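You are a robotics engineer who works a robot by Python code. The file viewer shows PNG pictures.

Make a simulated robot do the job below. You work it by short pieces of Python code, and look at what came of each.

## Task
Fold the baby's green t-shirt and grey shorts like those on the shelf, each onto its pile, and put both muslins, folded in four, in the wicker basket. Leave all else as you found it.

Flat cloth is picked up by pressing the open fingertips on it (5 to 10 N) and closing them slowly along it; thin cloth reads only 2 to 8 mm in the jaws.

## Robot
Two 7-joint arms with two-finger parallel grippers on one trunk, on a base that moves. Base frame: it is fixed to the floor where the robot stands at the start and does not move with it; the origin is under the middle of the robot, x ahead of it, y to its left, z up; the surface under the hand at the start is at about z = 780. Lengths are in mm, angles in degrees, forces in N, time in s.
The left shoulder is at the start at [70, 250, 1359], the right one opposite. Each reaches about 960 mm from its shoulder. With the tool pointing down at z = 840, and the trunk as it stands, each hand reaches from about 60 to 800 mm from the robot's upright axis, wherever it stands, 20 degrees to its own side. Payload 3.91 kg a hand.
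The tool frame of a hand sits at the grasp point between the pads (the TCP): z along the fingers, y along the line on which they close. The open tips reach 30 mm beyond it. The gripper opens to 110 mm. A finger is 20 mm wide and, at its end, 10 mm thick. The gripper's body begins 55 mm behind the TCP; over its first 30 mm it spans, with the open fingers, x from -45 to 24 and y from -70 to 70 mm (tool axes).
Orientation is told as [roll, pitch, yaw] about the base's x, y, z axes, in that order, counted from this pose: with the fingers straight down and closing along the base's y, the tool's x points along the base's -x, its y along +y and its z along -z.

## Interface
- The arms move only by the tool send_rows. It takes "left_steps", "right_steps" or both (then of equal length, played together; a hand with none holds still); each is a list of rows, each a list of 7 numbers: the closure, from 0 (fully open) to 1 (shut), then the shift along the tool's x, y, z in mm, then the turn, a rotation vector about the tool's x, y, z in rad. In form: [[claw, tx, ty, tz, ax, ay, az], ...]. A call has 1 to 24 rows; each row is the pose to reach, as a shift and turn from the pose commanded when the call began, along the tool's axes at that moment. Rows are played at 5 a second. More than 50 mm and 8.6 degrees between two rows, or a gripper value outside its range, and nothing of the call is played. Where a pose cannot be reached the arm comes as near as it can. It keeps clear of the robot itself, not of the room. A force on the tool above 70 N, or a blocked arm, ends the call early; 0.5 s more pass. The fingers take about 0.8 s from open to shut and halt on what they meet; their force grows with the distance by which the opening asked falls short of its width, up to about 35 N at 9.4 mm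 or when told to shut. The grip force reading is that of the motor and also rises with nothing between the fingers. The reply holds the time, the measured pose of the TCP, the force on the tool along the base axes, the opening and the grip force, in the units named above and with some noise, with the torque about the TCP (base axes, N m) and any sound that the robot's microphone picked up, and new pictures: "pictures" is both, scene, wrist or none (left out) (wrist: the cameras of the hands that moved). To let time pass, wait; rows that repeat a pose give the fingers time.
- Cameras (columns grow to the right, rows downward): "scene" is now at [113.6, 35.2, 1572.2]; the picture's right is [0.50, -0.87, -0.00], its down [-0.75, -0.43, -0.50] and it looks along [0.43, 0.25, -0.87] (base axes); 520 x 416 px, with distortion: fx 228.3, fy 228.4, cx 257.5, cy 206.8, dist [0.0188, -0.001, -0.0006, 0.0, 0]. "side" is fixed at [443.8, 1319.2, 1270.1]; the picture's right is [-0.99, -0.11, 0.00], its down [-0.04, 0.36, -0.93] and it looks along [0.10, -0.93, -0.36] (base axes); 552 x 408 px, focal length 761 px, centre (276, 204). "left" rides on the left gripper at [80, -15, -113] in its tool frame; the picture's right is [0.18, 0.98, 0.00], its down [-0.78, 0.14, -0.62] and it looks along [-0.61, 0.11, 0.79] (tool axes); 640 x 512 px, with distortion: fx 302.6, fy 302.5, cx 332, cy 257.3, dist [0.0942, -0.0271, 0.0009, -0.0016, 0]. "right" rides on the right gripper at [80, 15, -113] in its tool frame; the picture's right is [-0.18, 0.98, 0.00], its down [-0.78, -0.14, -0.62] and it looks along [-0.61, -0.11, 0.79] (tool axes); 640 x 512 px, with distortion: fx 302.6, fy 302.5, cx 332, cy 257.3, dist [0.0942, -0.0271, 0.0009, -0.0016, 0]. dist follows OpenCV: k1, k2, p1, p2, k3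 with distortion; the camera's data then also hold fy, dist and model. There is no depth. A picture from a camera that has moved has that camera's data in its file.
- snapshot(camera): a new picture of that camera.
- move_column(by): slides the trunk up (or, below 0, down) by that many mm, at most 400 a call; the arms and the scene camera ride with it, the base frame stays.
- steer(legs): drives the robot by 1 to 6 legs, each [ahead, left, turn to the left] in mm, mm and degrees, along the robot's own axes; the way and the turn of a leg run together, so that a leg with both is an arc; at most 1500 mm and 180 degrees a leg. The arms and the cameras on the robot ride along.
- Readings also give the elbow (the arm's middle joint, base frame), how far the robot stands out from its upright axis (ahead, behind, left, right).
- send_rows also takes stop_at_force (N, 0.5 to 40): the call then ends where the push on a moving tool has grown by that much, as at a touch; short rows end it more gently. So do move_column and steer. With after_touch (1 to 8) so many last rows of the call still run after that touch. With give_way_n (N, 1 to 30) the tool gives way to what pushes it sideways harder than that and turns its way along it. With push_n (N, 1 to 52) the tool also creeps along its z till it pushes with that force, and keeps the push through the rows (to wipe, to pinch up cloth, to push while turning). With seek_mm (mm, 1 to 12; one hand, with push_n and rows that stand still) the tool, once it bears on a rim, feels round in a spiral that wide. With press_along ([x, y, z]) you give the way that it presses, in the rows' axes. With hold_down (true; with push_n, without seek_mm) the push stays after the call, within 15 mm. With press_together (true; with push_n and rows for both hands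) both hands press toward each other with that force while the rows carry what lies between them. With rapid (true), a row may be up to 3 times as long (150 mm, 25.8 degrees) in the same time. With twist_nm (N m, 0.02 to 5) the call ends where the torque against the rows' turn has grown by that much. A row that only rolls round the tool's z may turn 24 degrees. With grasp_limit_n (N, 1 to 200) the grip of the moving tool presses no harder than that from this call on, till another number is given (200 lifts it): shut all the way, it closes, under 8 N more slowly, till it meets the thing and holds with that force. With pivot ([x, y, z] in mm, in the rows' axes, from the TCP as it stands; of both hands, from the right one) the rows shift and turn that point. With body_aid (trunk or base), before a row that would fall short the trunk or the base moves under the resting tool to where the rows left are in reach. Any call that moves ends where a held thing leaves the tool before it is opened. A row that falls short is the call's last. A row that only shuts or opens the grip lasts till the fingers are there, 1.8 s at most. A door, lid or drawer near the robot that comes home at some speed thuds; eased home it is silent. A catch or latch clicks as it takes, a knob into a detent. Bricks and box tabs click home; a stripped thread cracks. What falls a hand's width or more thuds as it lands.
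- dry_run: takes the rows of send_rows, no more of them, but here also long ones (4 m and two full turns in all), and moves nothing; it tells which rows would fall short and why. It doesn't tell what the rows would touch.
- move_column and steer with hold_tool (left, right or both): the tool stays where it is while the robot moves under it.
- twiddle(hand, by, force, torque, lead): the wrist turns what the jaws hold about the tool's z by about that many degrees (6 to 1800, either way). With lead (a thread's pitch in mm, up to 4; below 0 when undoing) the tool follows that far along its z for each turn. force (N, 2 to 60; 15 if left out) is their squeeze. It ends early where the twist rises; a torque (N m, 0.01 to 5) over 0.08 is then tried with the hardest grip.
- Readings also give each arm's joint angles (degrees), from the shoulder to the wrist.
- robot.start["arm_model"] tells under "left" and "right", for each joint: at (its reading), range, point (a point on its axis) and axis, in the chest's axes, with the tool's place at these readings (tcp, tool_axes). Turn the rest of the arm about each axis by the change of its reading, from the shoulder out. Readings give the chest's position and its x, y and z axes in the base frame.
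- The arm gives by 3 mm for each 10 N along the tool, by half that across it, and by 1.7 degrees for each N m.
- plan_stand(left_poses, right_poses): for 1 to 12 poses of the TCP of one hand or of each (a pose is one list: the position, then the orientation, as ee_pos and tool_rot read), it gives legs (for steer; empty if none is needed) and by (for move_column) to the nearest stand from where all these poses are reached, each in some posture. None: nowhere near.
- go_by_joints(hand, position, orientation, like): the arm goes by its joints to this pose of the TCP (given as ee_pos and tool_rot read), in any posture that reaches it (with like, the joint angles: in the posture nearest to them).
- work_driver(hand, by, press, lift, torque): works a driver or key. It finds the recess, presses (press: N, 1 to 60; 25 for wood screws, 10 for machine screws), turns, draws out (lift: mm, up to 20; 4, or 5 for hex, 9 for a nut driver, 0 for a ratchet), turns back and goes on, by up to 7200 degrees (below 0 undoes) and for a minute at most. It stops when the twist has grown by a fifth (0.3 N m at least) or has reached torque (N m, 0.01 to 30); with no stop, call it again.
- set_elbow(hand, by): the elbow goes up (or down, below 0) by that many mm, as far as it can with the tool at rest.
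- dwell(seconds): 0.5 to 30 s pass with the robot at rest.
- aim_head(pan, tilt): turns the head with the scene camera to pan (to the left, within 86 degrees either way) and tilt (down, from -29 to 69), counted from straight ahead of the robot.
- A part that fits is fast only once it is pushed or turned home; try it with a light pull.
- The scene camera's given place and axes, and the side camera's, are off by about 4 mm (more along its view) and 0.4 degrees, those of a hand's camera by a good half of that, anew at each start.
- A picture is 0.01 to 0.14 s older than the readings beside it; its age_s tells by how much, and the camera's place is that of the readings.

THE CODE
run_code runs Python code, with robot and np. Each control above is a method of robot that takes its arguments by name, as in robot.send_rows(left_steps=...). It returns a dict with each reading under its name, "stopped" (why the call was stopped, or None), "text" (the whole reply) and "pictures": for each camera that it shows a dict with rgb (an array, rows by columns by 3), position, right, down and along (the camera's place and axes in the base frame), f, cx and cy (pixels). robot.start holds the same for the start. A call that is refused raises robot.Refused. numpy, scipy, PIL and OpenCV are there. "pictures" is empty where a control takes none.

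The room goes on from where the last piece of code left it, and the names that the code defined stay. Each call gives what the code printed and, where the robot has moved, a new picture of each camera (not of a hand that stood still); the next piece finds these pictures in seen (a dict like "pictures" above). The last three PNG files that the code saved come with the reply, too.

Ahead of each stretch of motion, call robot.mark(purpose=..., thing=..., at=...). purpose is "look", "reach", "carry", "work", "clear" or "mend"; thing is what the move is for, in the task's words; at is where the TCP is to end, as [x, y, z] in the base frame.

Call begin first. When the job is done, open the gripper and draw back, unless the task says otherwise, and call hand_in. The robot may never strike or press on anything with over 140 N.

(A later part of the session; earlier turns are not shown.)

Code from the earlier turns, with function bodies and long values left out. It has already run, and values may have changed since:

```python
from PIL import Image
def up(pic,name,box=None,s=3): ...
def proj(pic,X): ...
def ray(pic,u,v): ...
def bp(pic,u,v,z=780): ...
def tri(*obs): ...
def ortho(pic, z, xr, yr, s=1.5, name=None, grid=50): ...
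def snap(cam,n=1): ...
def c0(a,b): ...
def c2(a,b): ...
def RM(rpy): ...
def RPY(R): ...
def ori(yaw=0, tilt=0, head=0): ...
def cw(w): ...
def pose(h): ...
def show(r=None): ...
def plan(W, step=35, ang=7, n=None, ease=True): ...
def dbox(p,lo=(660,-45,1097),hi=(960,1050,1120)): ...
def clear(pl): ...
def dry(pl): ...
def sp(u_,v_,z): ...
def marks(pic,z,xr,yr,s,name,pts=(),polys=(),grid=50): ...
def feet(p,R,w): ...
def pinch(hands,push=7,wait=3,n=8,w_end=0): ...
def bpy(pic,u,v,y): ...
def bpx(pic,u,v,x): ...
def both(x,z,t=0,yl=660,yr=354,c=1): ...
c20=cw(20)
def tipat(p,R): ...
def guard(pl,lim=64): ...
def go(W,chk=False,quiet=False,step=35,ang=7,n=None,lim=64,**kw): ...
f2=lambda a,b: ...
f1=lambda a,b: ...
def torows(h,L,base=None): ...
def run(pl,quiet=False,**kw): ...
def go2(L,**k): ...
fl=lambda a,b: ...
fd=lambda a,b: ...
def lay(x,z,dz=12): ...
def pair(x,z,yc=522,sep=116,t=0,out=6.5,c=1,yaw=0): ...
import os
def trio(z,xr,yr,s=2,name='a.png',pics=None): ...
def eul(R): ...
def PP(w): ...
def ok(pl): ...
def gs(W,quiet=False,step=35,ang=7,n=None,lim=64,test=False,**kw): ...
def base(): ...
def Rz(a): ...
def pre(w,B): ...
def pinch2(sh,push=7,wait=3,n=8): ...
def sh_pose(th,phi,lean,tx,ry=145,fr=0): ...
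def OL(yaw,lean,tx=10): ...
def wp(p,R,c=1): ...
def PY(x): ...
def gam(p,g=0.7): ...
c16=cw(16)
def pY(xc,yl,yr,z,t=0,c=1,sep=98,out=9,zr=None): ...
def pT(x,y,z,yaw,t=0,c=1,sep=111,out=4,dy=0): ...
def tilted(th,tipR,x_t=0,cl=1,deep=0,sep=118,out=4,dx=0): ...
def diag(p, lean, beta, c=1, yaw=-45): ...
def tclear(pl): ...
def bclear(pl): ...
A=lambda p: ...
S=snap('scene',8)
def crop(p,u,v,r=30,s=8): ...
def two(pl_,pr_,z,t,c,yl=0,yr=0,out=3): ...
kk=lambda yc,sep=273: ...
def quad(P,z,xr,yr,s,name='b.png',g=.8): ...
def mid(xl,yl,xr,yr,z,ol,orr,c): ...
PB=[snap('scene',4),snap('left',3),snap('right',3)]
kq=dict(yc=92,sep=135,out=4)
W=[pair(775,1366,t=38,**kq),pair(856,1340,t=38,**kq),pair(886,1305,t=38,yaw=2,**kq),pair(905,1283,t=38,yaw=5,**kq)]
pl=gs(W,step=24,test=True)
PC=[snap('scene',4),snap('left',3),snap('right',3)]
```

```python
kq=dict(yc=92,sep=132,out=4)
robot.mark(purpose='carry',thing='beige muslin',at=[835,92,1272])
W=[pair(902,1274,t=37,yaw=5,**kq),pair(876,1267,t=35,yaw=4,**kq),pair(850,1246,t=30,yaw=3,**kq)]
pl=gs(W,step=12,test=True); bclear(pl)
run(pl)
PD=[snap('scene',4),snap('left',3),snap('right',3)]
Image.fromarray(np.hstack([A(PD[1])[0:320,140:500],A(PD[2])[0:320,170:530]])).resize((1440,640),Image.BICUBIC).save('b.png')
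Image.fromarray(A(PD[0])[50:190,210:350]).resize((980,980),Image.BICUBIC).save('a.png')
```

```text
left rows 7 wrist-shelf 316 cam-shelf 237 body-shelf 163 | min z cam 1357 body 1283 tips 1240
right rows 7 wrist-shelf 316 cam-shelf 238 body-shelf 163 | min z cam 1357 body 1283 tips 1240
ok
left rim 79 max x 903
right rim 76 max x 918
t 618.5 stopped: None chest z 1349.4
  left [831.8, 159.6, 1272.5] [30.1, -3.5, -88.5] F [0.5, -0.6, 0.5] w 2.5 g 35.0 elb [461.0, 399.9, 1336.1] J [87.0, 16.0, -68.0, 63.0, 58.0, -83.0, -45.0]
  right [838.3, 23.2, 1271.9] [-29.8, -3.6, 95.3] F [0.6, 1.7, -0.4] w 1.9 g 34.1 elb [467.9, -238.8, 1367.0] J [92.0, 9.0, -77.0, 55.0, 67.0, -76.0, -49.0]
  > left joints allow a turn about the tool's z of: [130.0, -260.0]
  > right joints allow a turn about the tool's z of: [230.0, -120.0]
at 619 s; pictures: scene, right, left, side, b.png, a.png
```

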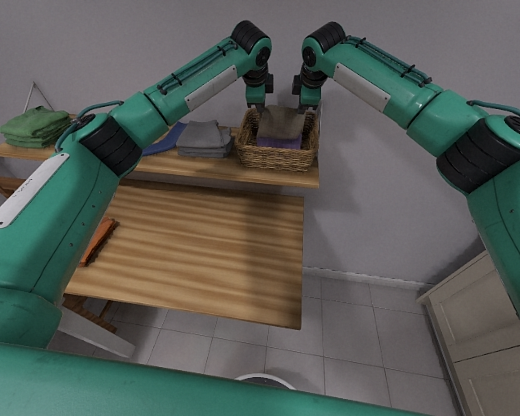

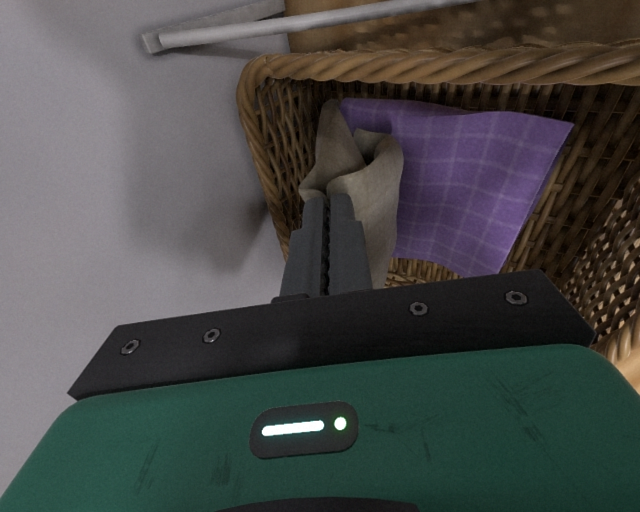

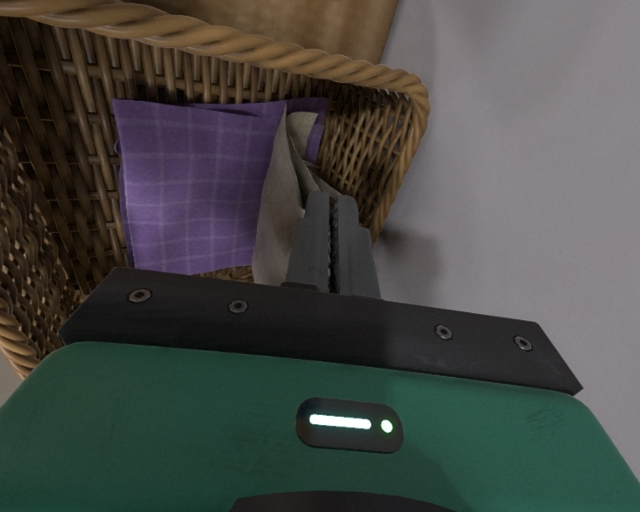

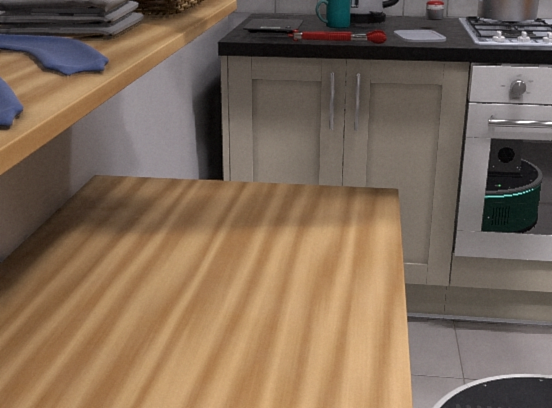

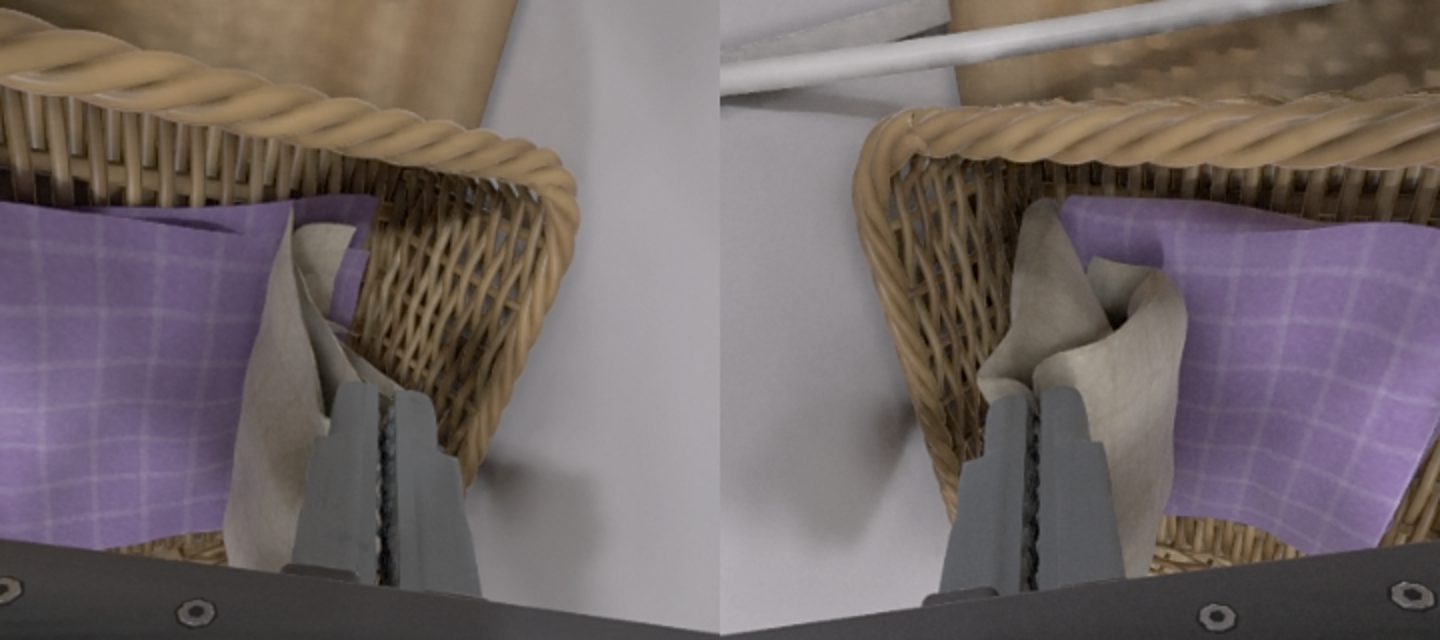

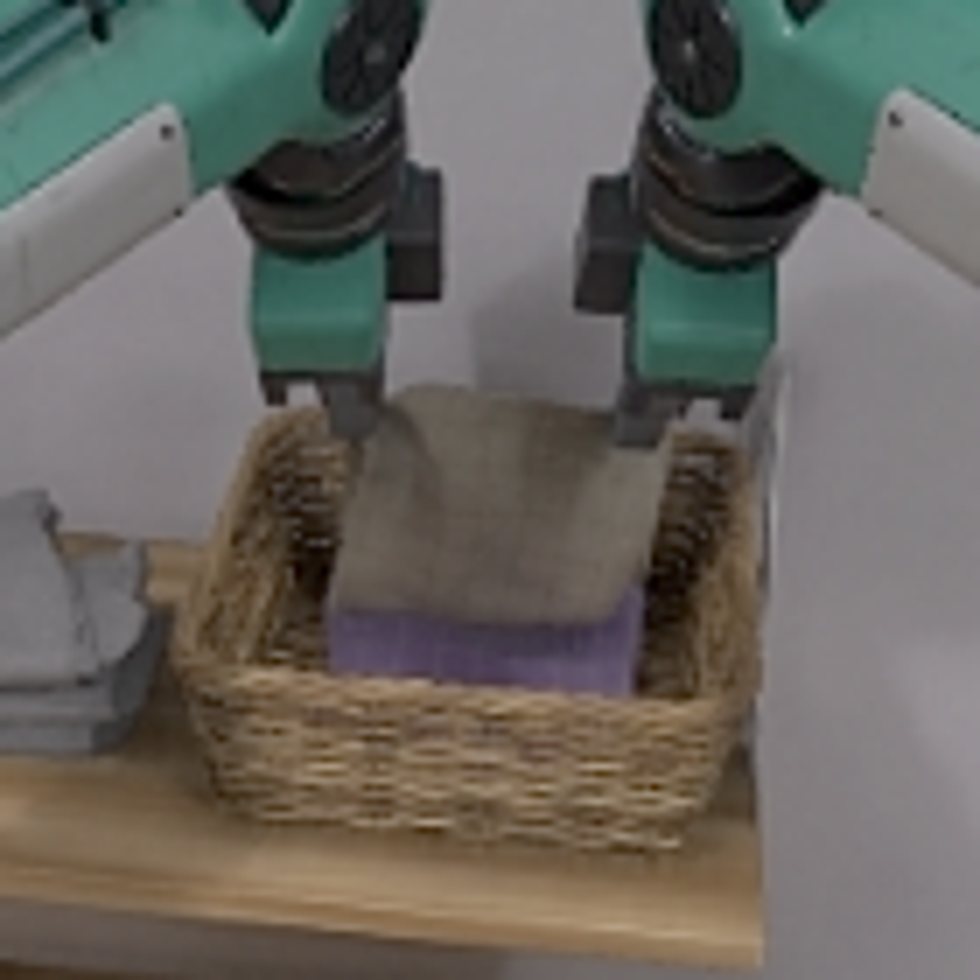

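```python
robot.mark(purpose='carry',thing='beige muslin',at=[762,92,1189])
W=[pair(819,1218,t=22,yaw=2,**kq),pair(790,1187,t=13,yaw=1,**kq),pair(765,1159,t=4,**kq)]
pl=gs(W,step=14,test=True); bclear(pl)
run(pl)
PE=[snap('scene',4),snap('left',3),snap('right',3)]
Image.fromarray(np.hstack([A(PE[1])[0:320,200:560],A(PE[2])[0:320,100:460]])).resize((1440,640),Image.BICUBIC).save('b.png')
Image.fromarray(A(PE[0])[50:190,210:350]).resize((980,980),Image.BICUBIC).save('a.png')
```

```text
left rows 10 wrist-shelf 258 cam-shelf 175 body-shelf 117 | min z cam 1295 body 1237 tips 1158
right rows 10 wrist-shelf 258 cam-shelf 176 body-shelf 117 | min z cam 1295 body 1237 tips 1158
ok
left rim 30 max x 863
right rim 30 max x 871
t 621.5 stopped: None chest z 1354.1
  left [763.1, 159.9, 1188.4] [4.0, -4.2, -90.3] F [0.5, -0.8, 0.2] w 2.5 g 34.7 elb [458.2, 396.0, 1298.9] J [81.0, 16.0, -66.0, 61.0, 72.0, -98.0, -49.0]
  right [763.0, 24.2, 1188.7] [-4.1, -3.8, 90.1] F [0.6, 1.6, 0.1] w 1.9 g 35.5 elb [467.8, -232.1, 1331.0] J [86.0, 8.0, -76.0, 54.0, 78.0, -93.0, -45.0]
  > left joints allow a turn about the tool's z of: [120.0, -230.0]
  > right joints allow a turn about the tool's z of: [220.0, -120.0]
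at 622 s; pictures: scene, right, left, side, b.png, a.png
```

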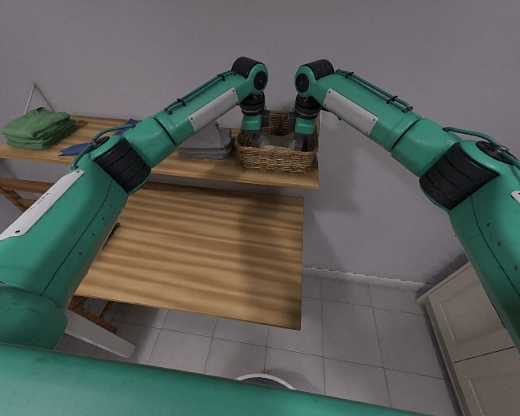

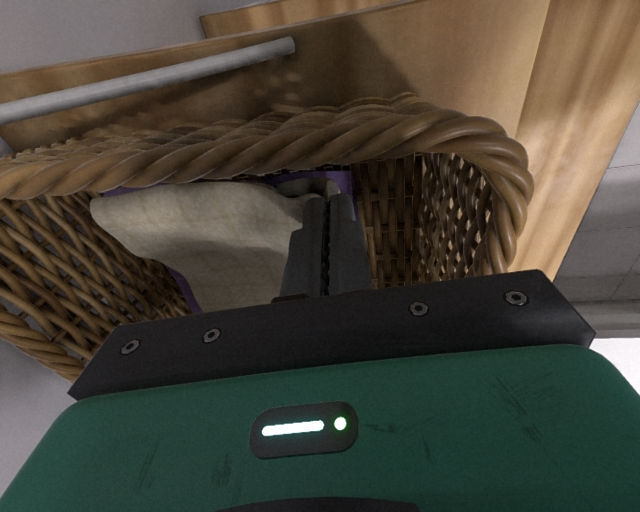

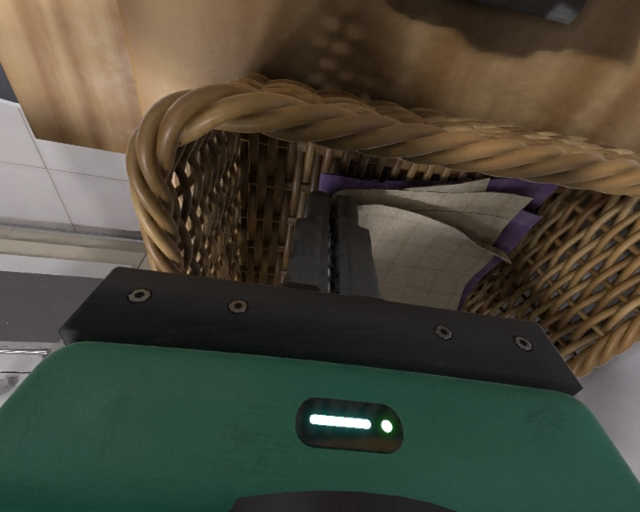

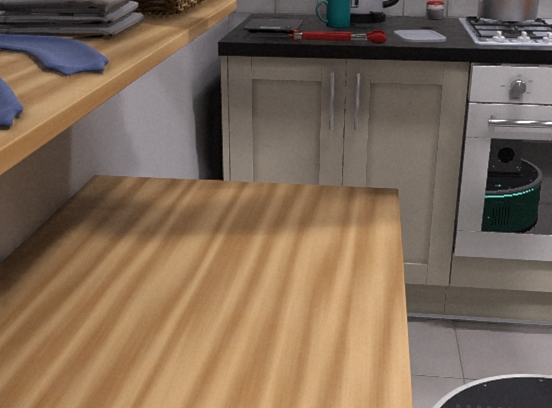

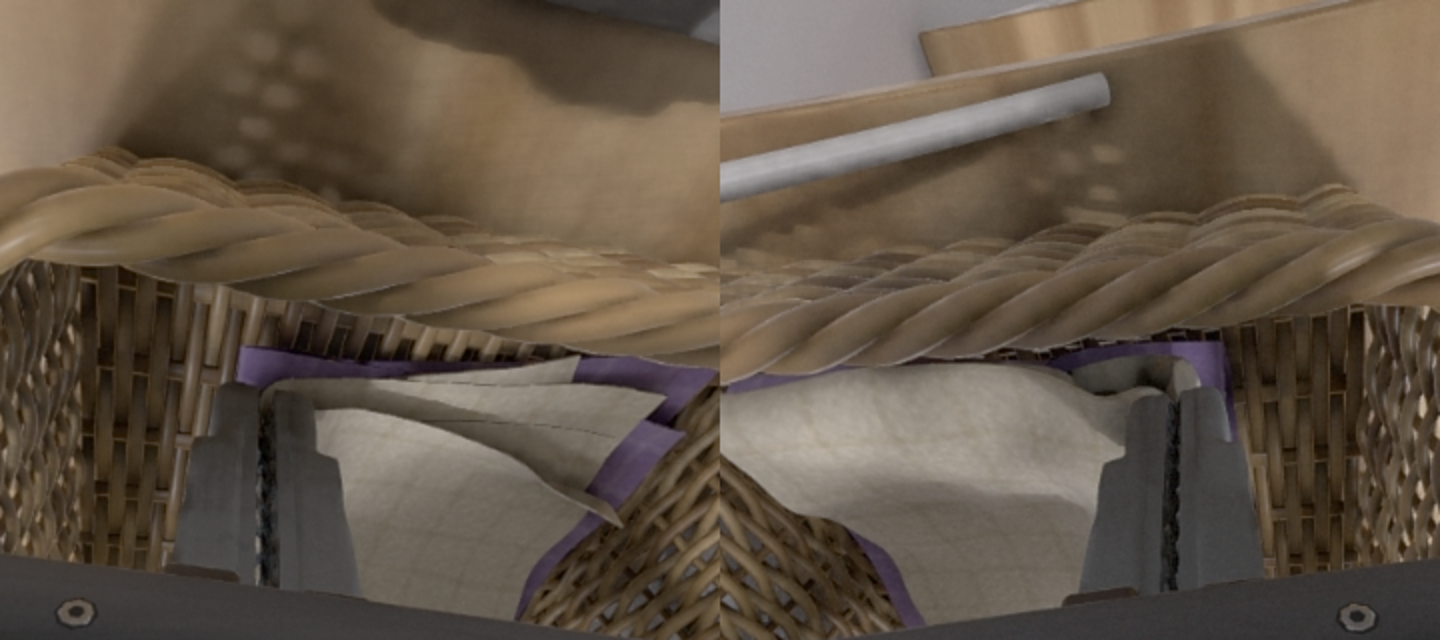

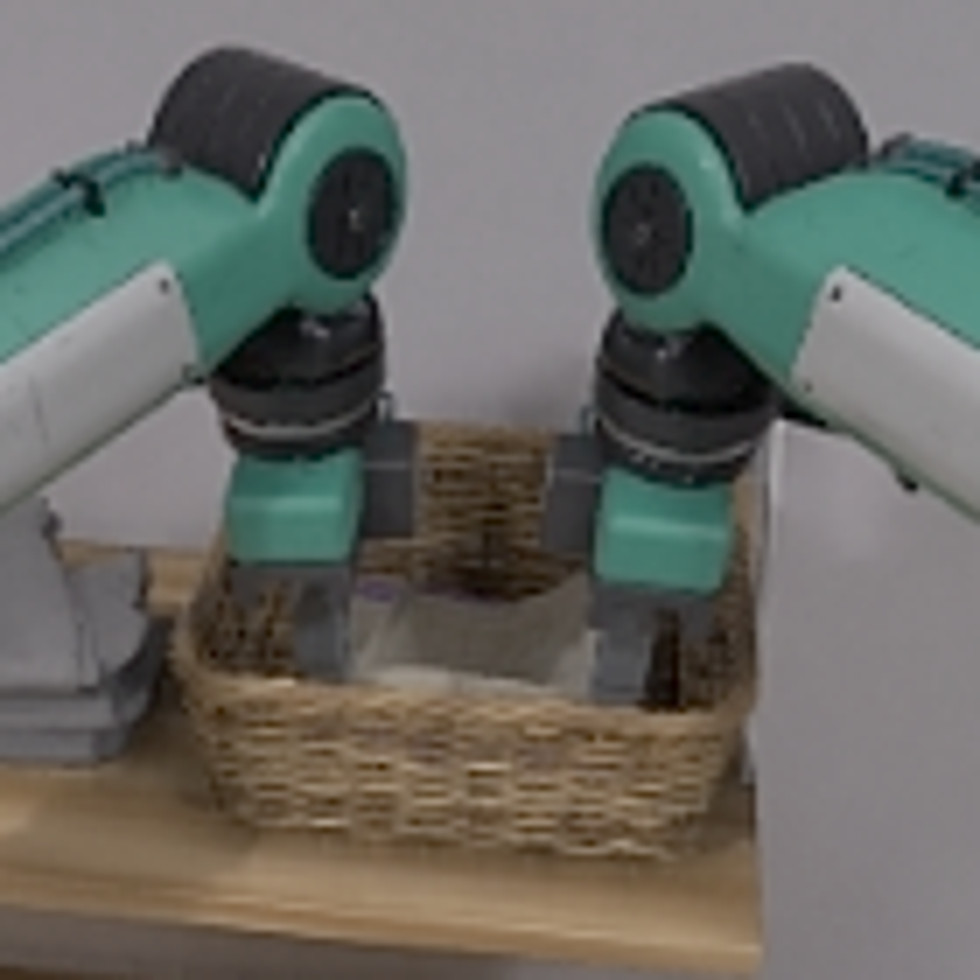

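```python
robot.mark(purpose='clear',thing='beige muslin',at=[750,92,1270])
w0=pair(763,1156,t=2,c=c16,**kq)
W=[pair(752,1157,t=-3,c=c16,**kq),pair(752,1185,t=-1,c=c16,**kq),pair(756,1242,t=13,c=c20,**kq)]
pl=gs([w0]+W,step=14,test=True); bclear(pl)
run(plan({'left':[w0[0]],'right':[w0[1]]},n=3),quiet=True)
gs(W,step=14)
PF=[snap('scene',4),snap('left',3),snap('right',3)]
Image.fromarray(np.hstack([A(PF[1])[20:320,210:540],A(PF[2])[20:320,130:460]])).resize((1540,700),Image.BICUBIC).save('b.png')
trio(1142,(690,970),(-50,230),s=2,name='a.png',pics=[gam(p,.8) for p in PF])
```

```text
left rows 9 wrist-shelf 255 cam-shelf 172 body-shelf 116 | min z cam 1292 body 1236 tips 1155
right rows 9 wrist-shelf 255 cam-shelf 174 body-shelf 116 | min z cam 1293 body 1236 tips 1155
ok
left rim 29 max x 830
right rim 29 max x 830
left rows 8 wrist-shelf 256 cam-shelf 175 body-shelf 119 | min z cam 1295 body 1239 tips 1156
right rows 8 wrist-shelf 256 cam-shelf 175 body-shelf 118 | min z cam 1294 body 1238 tips 1156
t 625.5 stopped: None chest z 1355.2
  left [749.0, 162.0, 1270.9] [12.7, -4.0, -91.0] F [0.7, -0.5, 0.4] w 18.7 g 0.1 elb [454.1, 420.3, 1328.1] J [85.0, 19.0, -63.0, 71.0, 69.0, -100.0, -44.0]
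  right [749.6, 23.8, 1270.3] [-13.1, -4.0, 90.9] F [0.6, 1.0, 0.0] w 18.9 g 0.1 elb [464.1, -260.8, 1366.0] J [91.0, 12.0, -74.0, 65.0, 76.0, -93.0, -40.0]
  > left joints allow a turn about the tool's z of: [130.0, -230.0]
  > right joints allow a turn about the tool's z of: [230.0, -130.0]
at 626 s; pictures: scene, right, left, side, b.png, a.png
```

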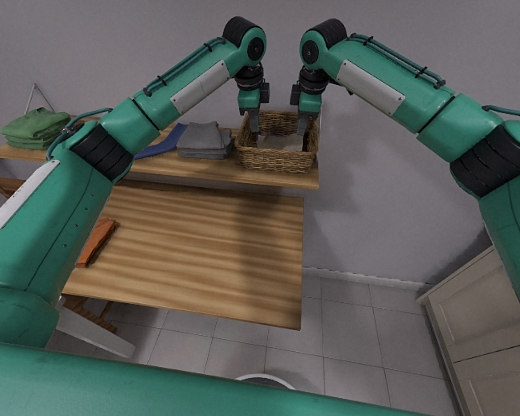

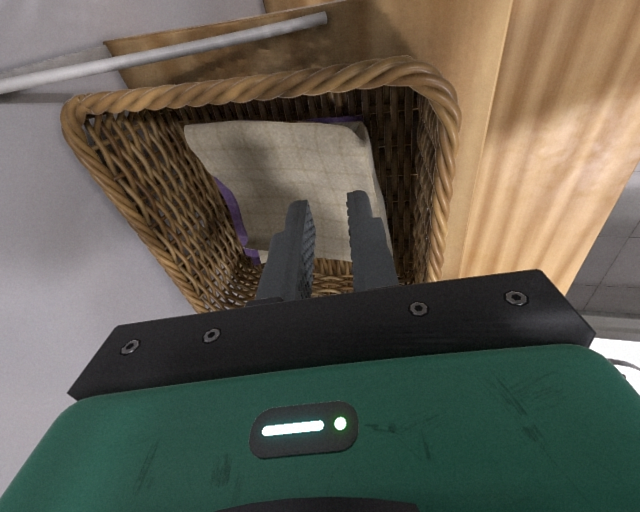

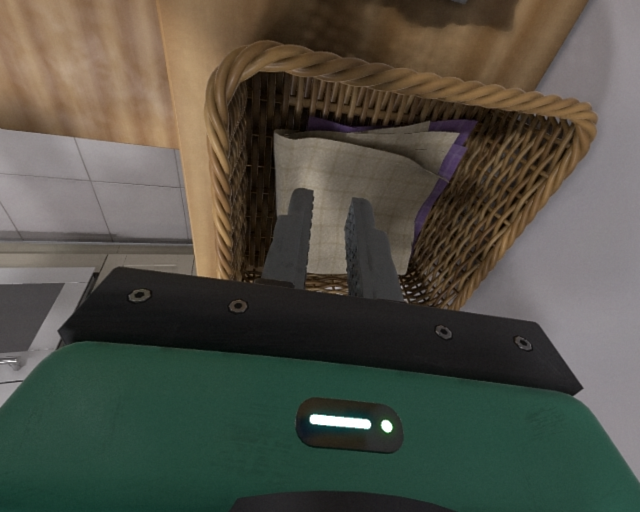

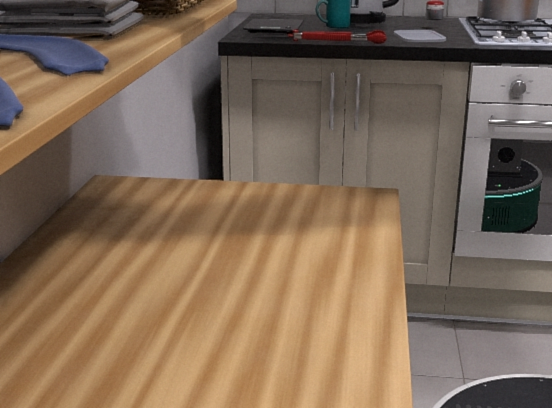

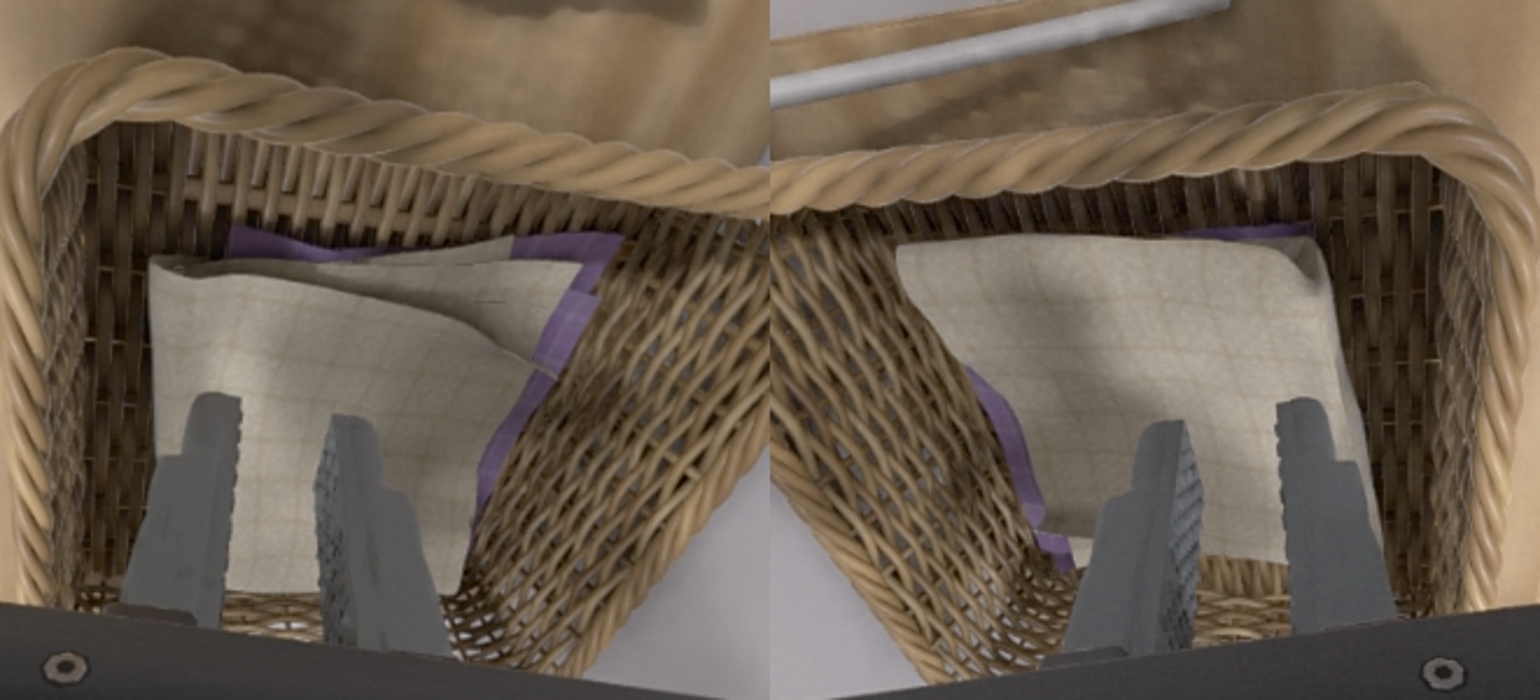

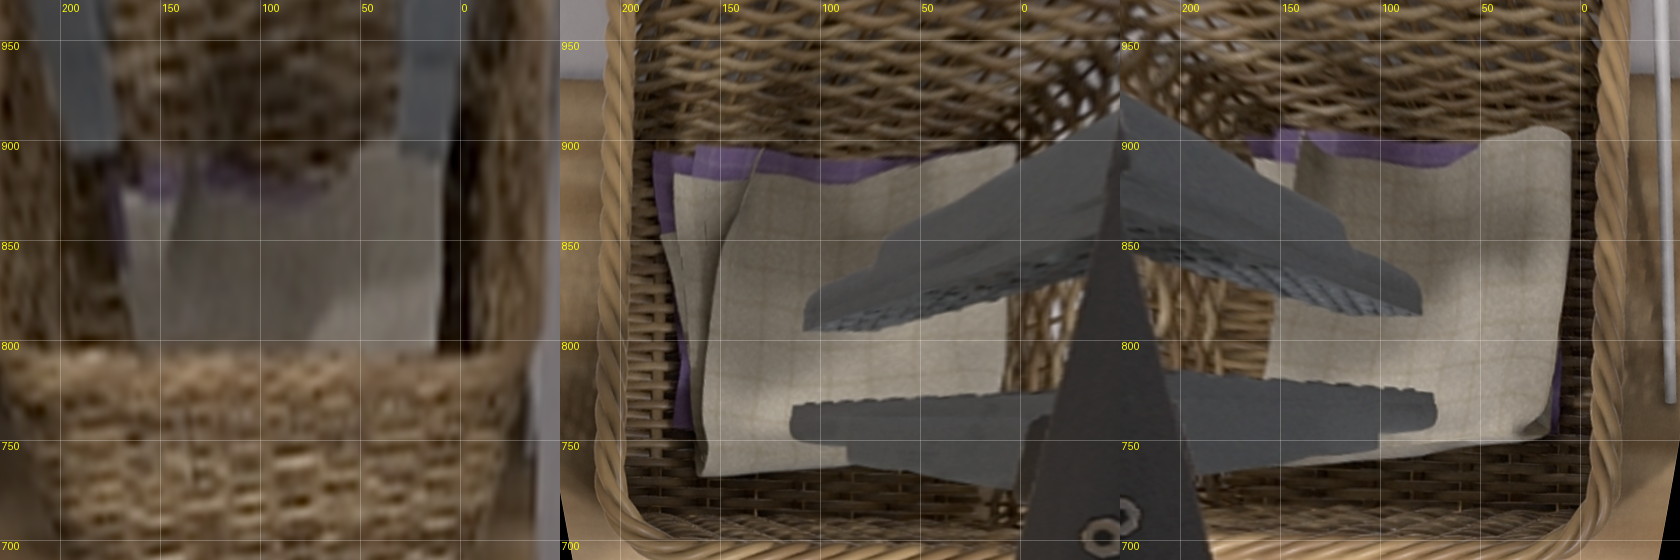

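```python
L_=snap('left',8); R_=snap('right',8)
Image.fromarray(gam(L_,.6)['rgb'][100:230,340:500]).resize((1120,910),Image.BICUBIC).save('a.png')
Image.fromarray(gam(R_,.6)['rgb'][100:290,170:400]).resize((1150,950),Image.BICUBIC).save('b.png')
print('top corner',tri((L_,449,182),(R_,243,248)))
print('far right',tri((L_,406,273),(R_,185,126)))
```

```text
top corner (array([ 894.5,  131.7, 1149.7]), [3.1, 3.1])
far right (array([ 899.1,    5.3, 1143.1]), [0.7, 0.7])
at 626 s; pictures: a.png, b.png
```

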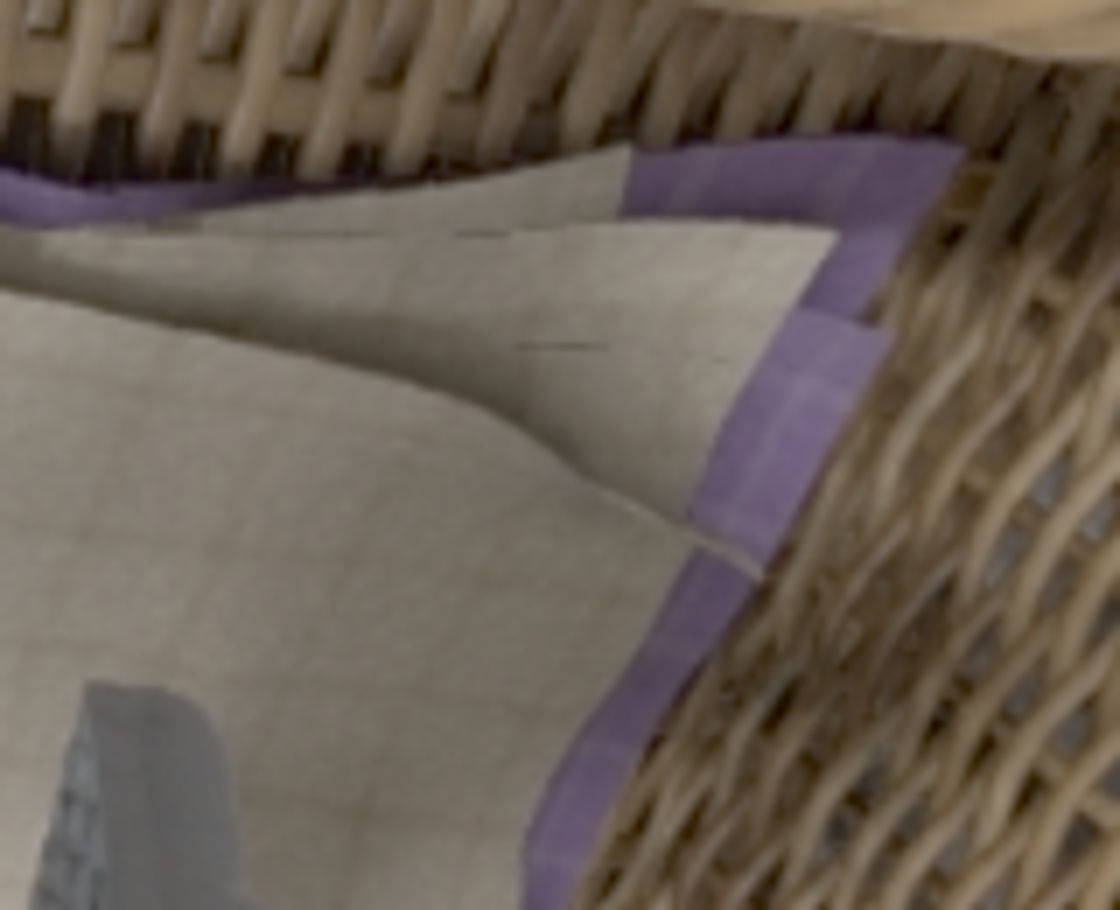

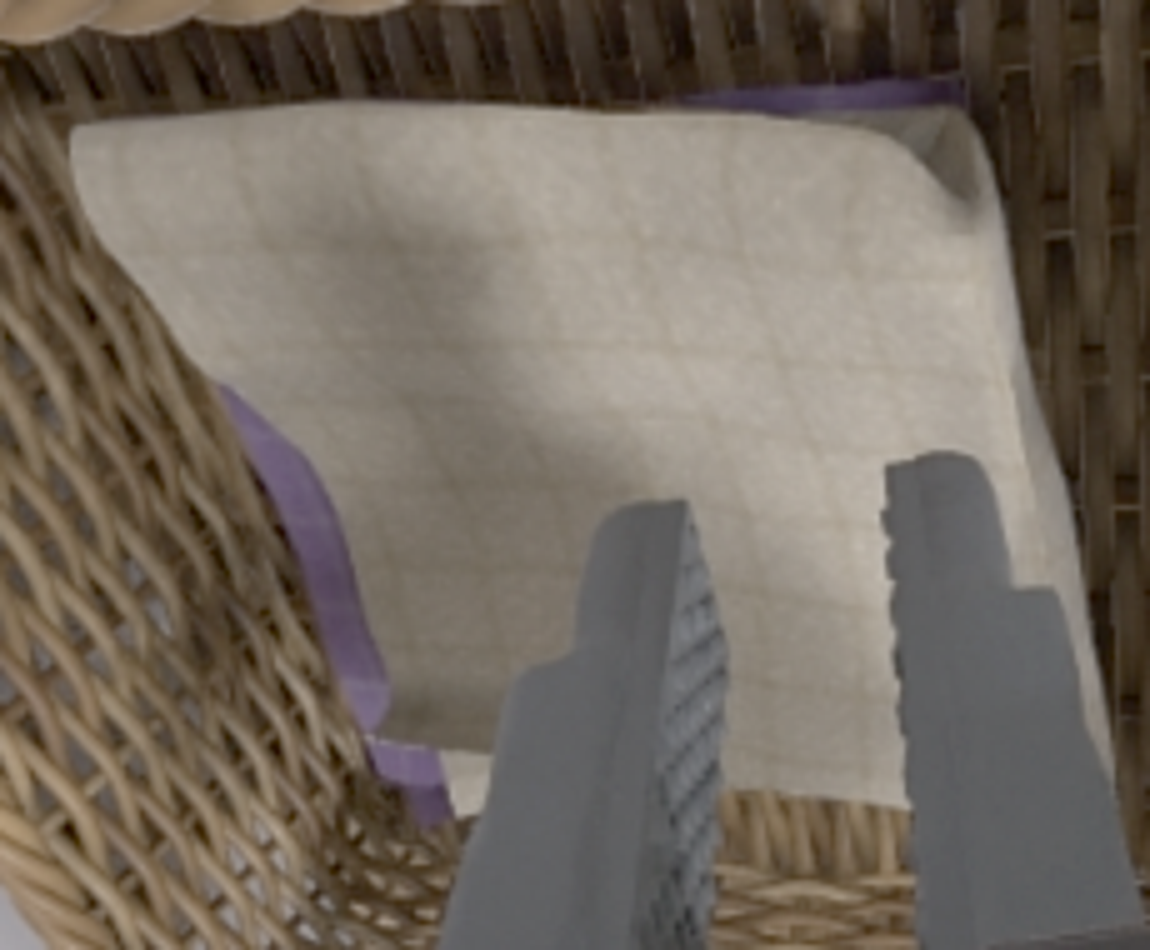

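```python
robot.mark(purpose='clear',thing='beige muslin',at=[480,70,1060])
W=[pair(690,1255,yc=90,sep=150,t=22,out=4,c=cw(45)),pair(590,1210,yc=82,sep=230,t=30,out=3,c=cw(85)),pair(520,1110,yc=74,sep=340,t=30,out=2,c=0),pair(495,1030,yc=70,sep=420,t=28,out=0,c=0)]
pl=gs(W,step=38,test=True); bclear(pl)
run(pl)
S=snap('scene',10); Sd=snap('side',4)
Image.fromarray(A(S)[85:200,0:340]).resize((1700,575),Image.BICUBIC).save('a.png')
Image.fromarray(A(S)).resize((1040,832),Image.LANCZOS).save('b.png')
S0=robot.start['pictures']['scene']
ims=[]
for p in (S0,S):
    ortho(gam(p,.8),1130,(630,980),(-80,1080),1.3,'t.png'); ims.append(np.array(Image.open('t.png')))
os.remove('t.png'); Image.fromarray(np.vstack(ims)).save('c.png')
```

```text
left rows 13 wrist-shelf 288 cam-shelf 246 body-shelf 144 | min z cam 1149 body 1072 tips 999
right rows 13 wrist-shelf 303 cam-shelf 256 body-shelf 151 | min z cam 1149 body 1072 tips 999
ok
left rim 113 max x 785
right rim 113 max x 785
t 629.3 stopped: None chest z 1354.3
  left [482.3, 278.9, 1054.6] [28.5, -0.3, -90.1] F [0.4, -0.3, 0.6] w 110.0 g 0.1 elb [265.0, 629.8, 1219.9] J [54.0, 57.0, -74.0, 133.0, 38.0, -83.0, -15.0]
  right [480.6, -140.4, 1057.1] [-28.2, -0.1, 90.1] F [0.9, 1.9, -0.6] w 110.0 g 0.1 elb [305.9, -501.0, 1254.0] J [67.0, 53.0, -89.0, 133.0, 40.0, -82.0, -7.0]
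  > left joints allow a turn about the tool's z of: [190.0, -270.0]
  > right joints allow a turn about the tool's z of: [260.0, -200.0]
at 629 s; pictures: scene, right, left, side, a.png, b.png, c.png
```

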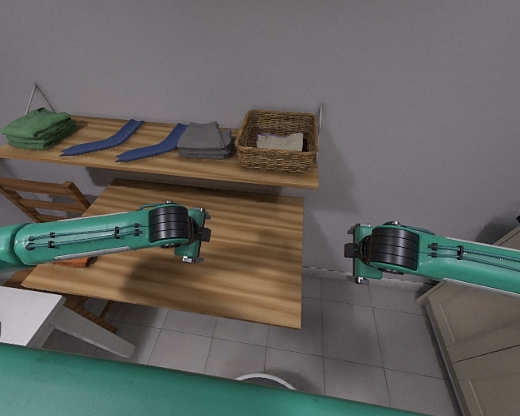

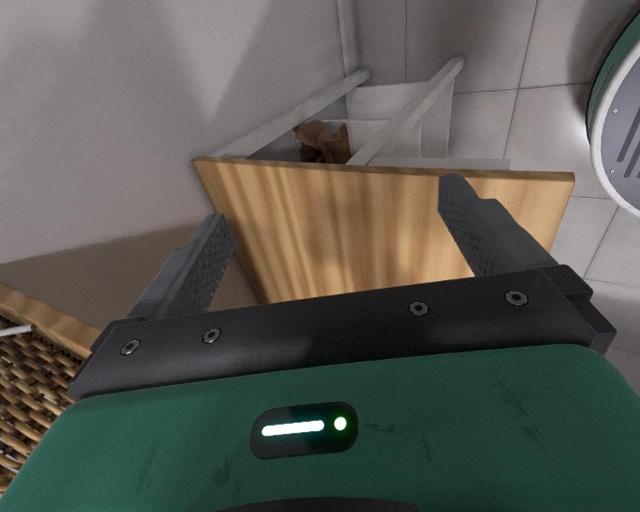

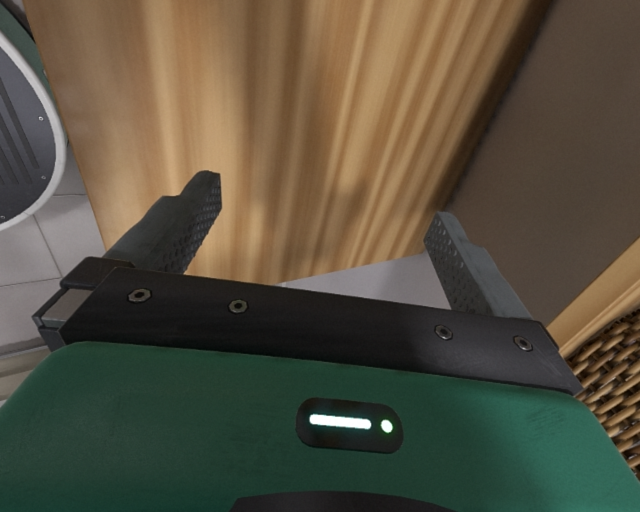

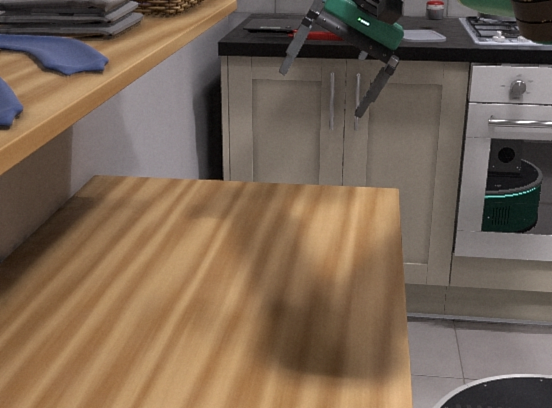

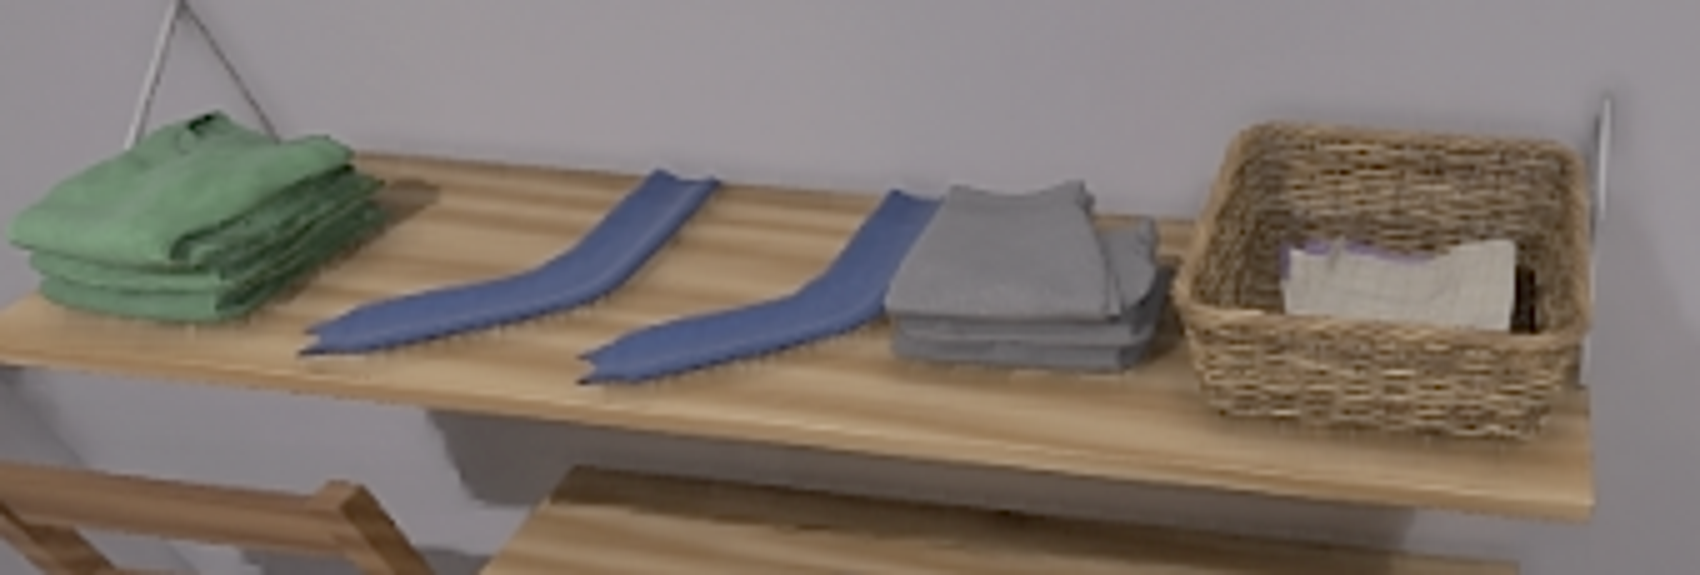

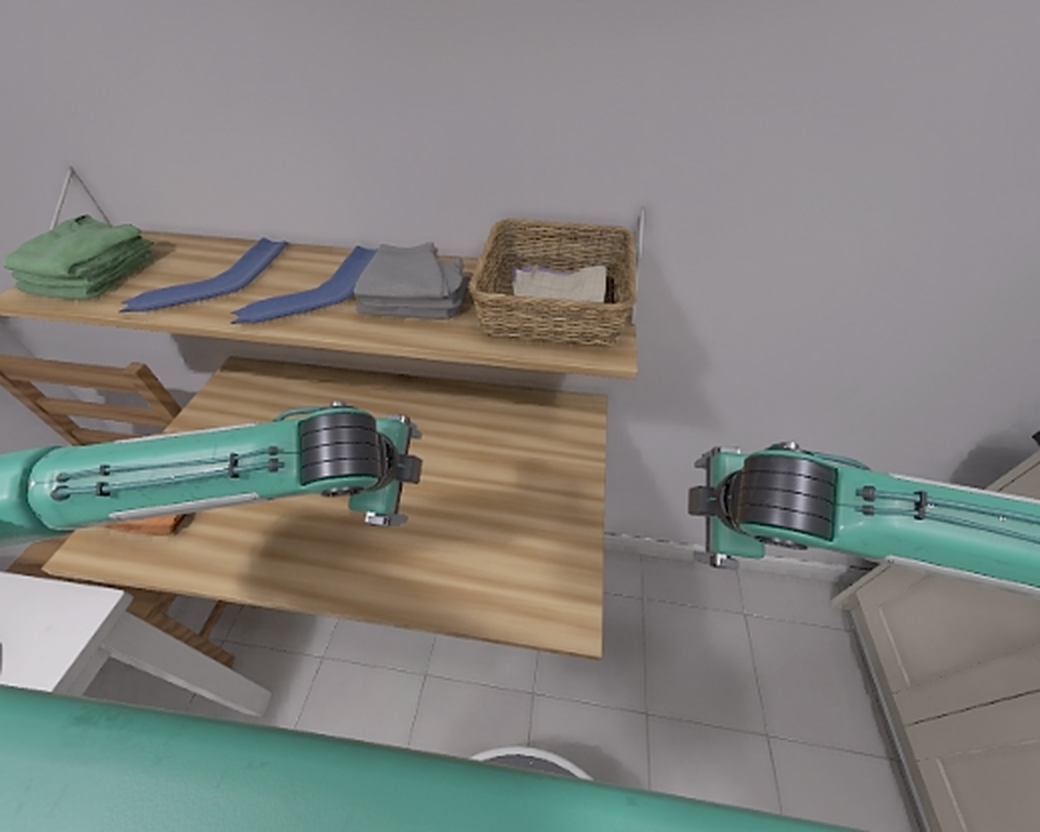

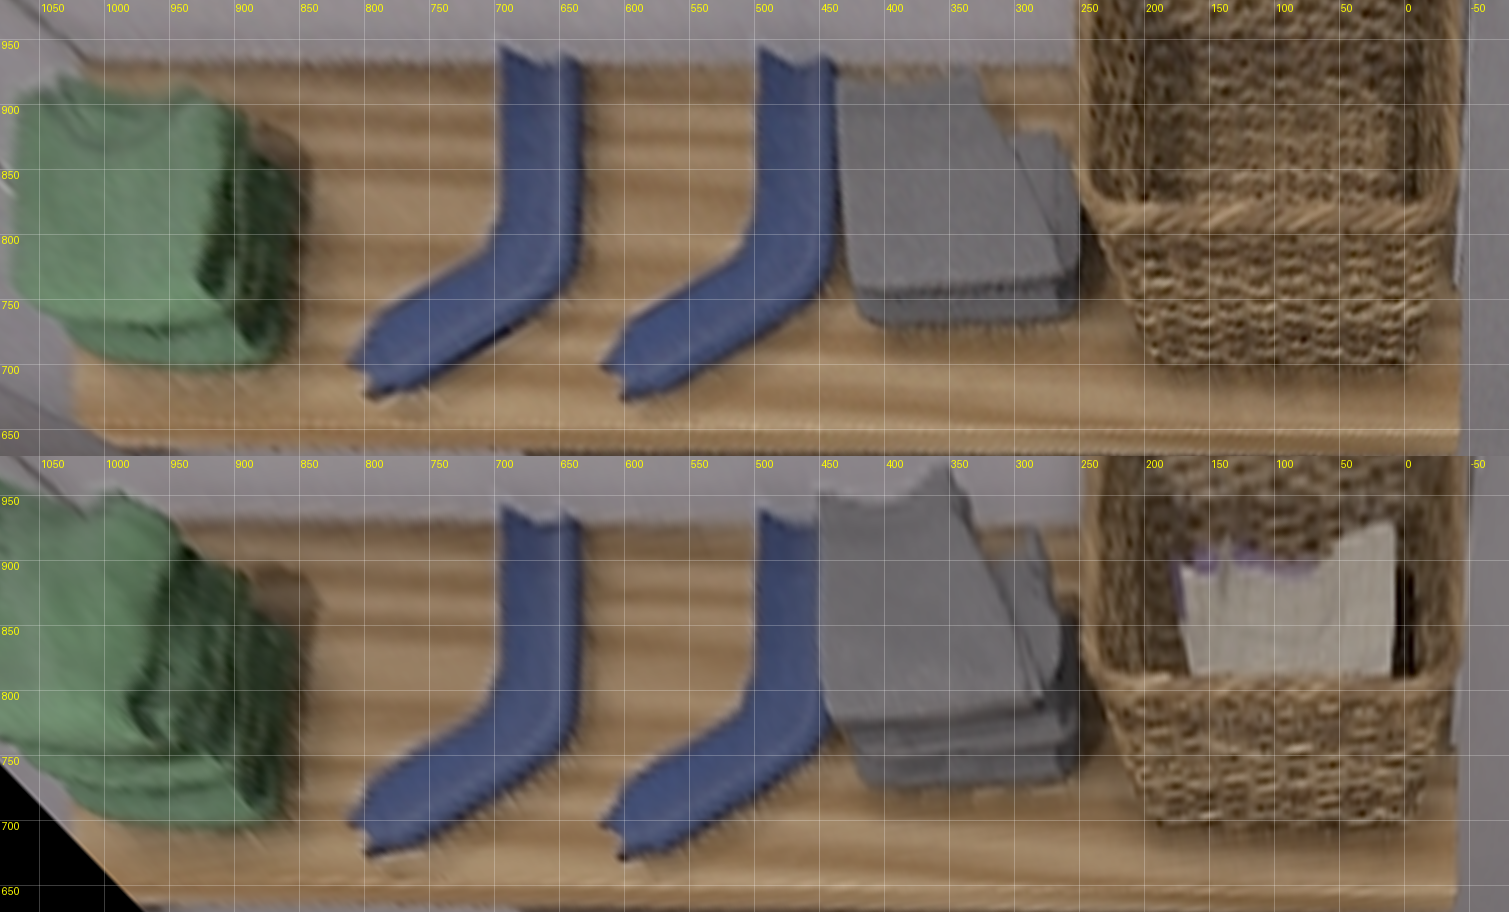

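Request:
hand_in()

```text
Handed in.
```

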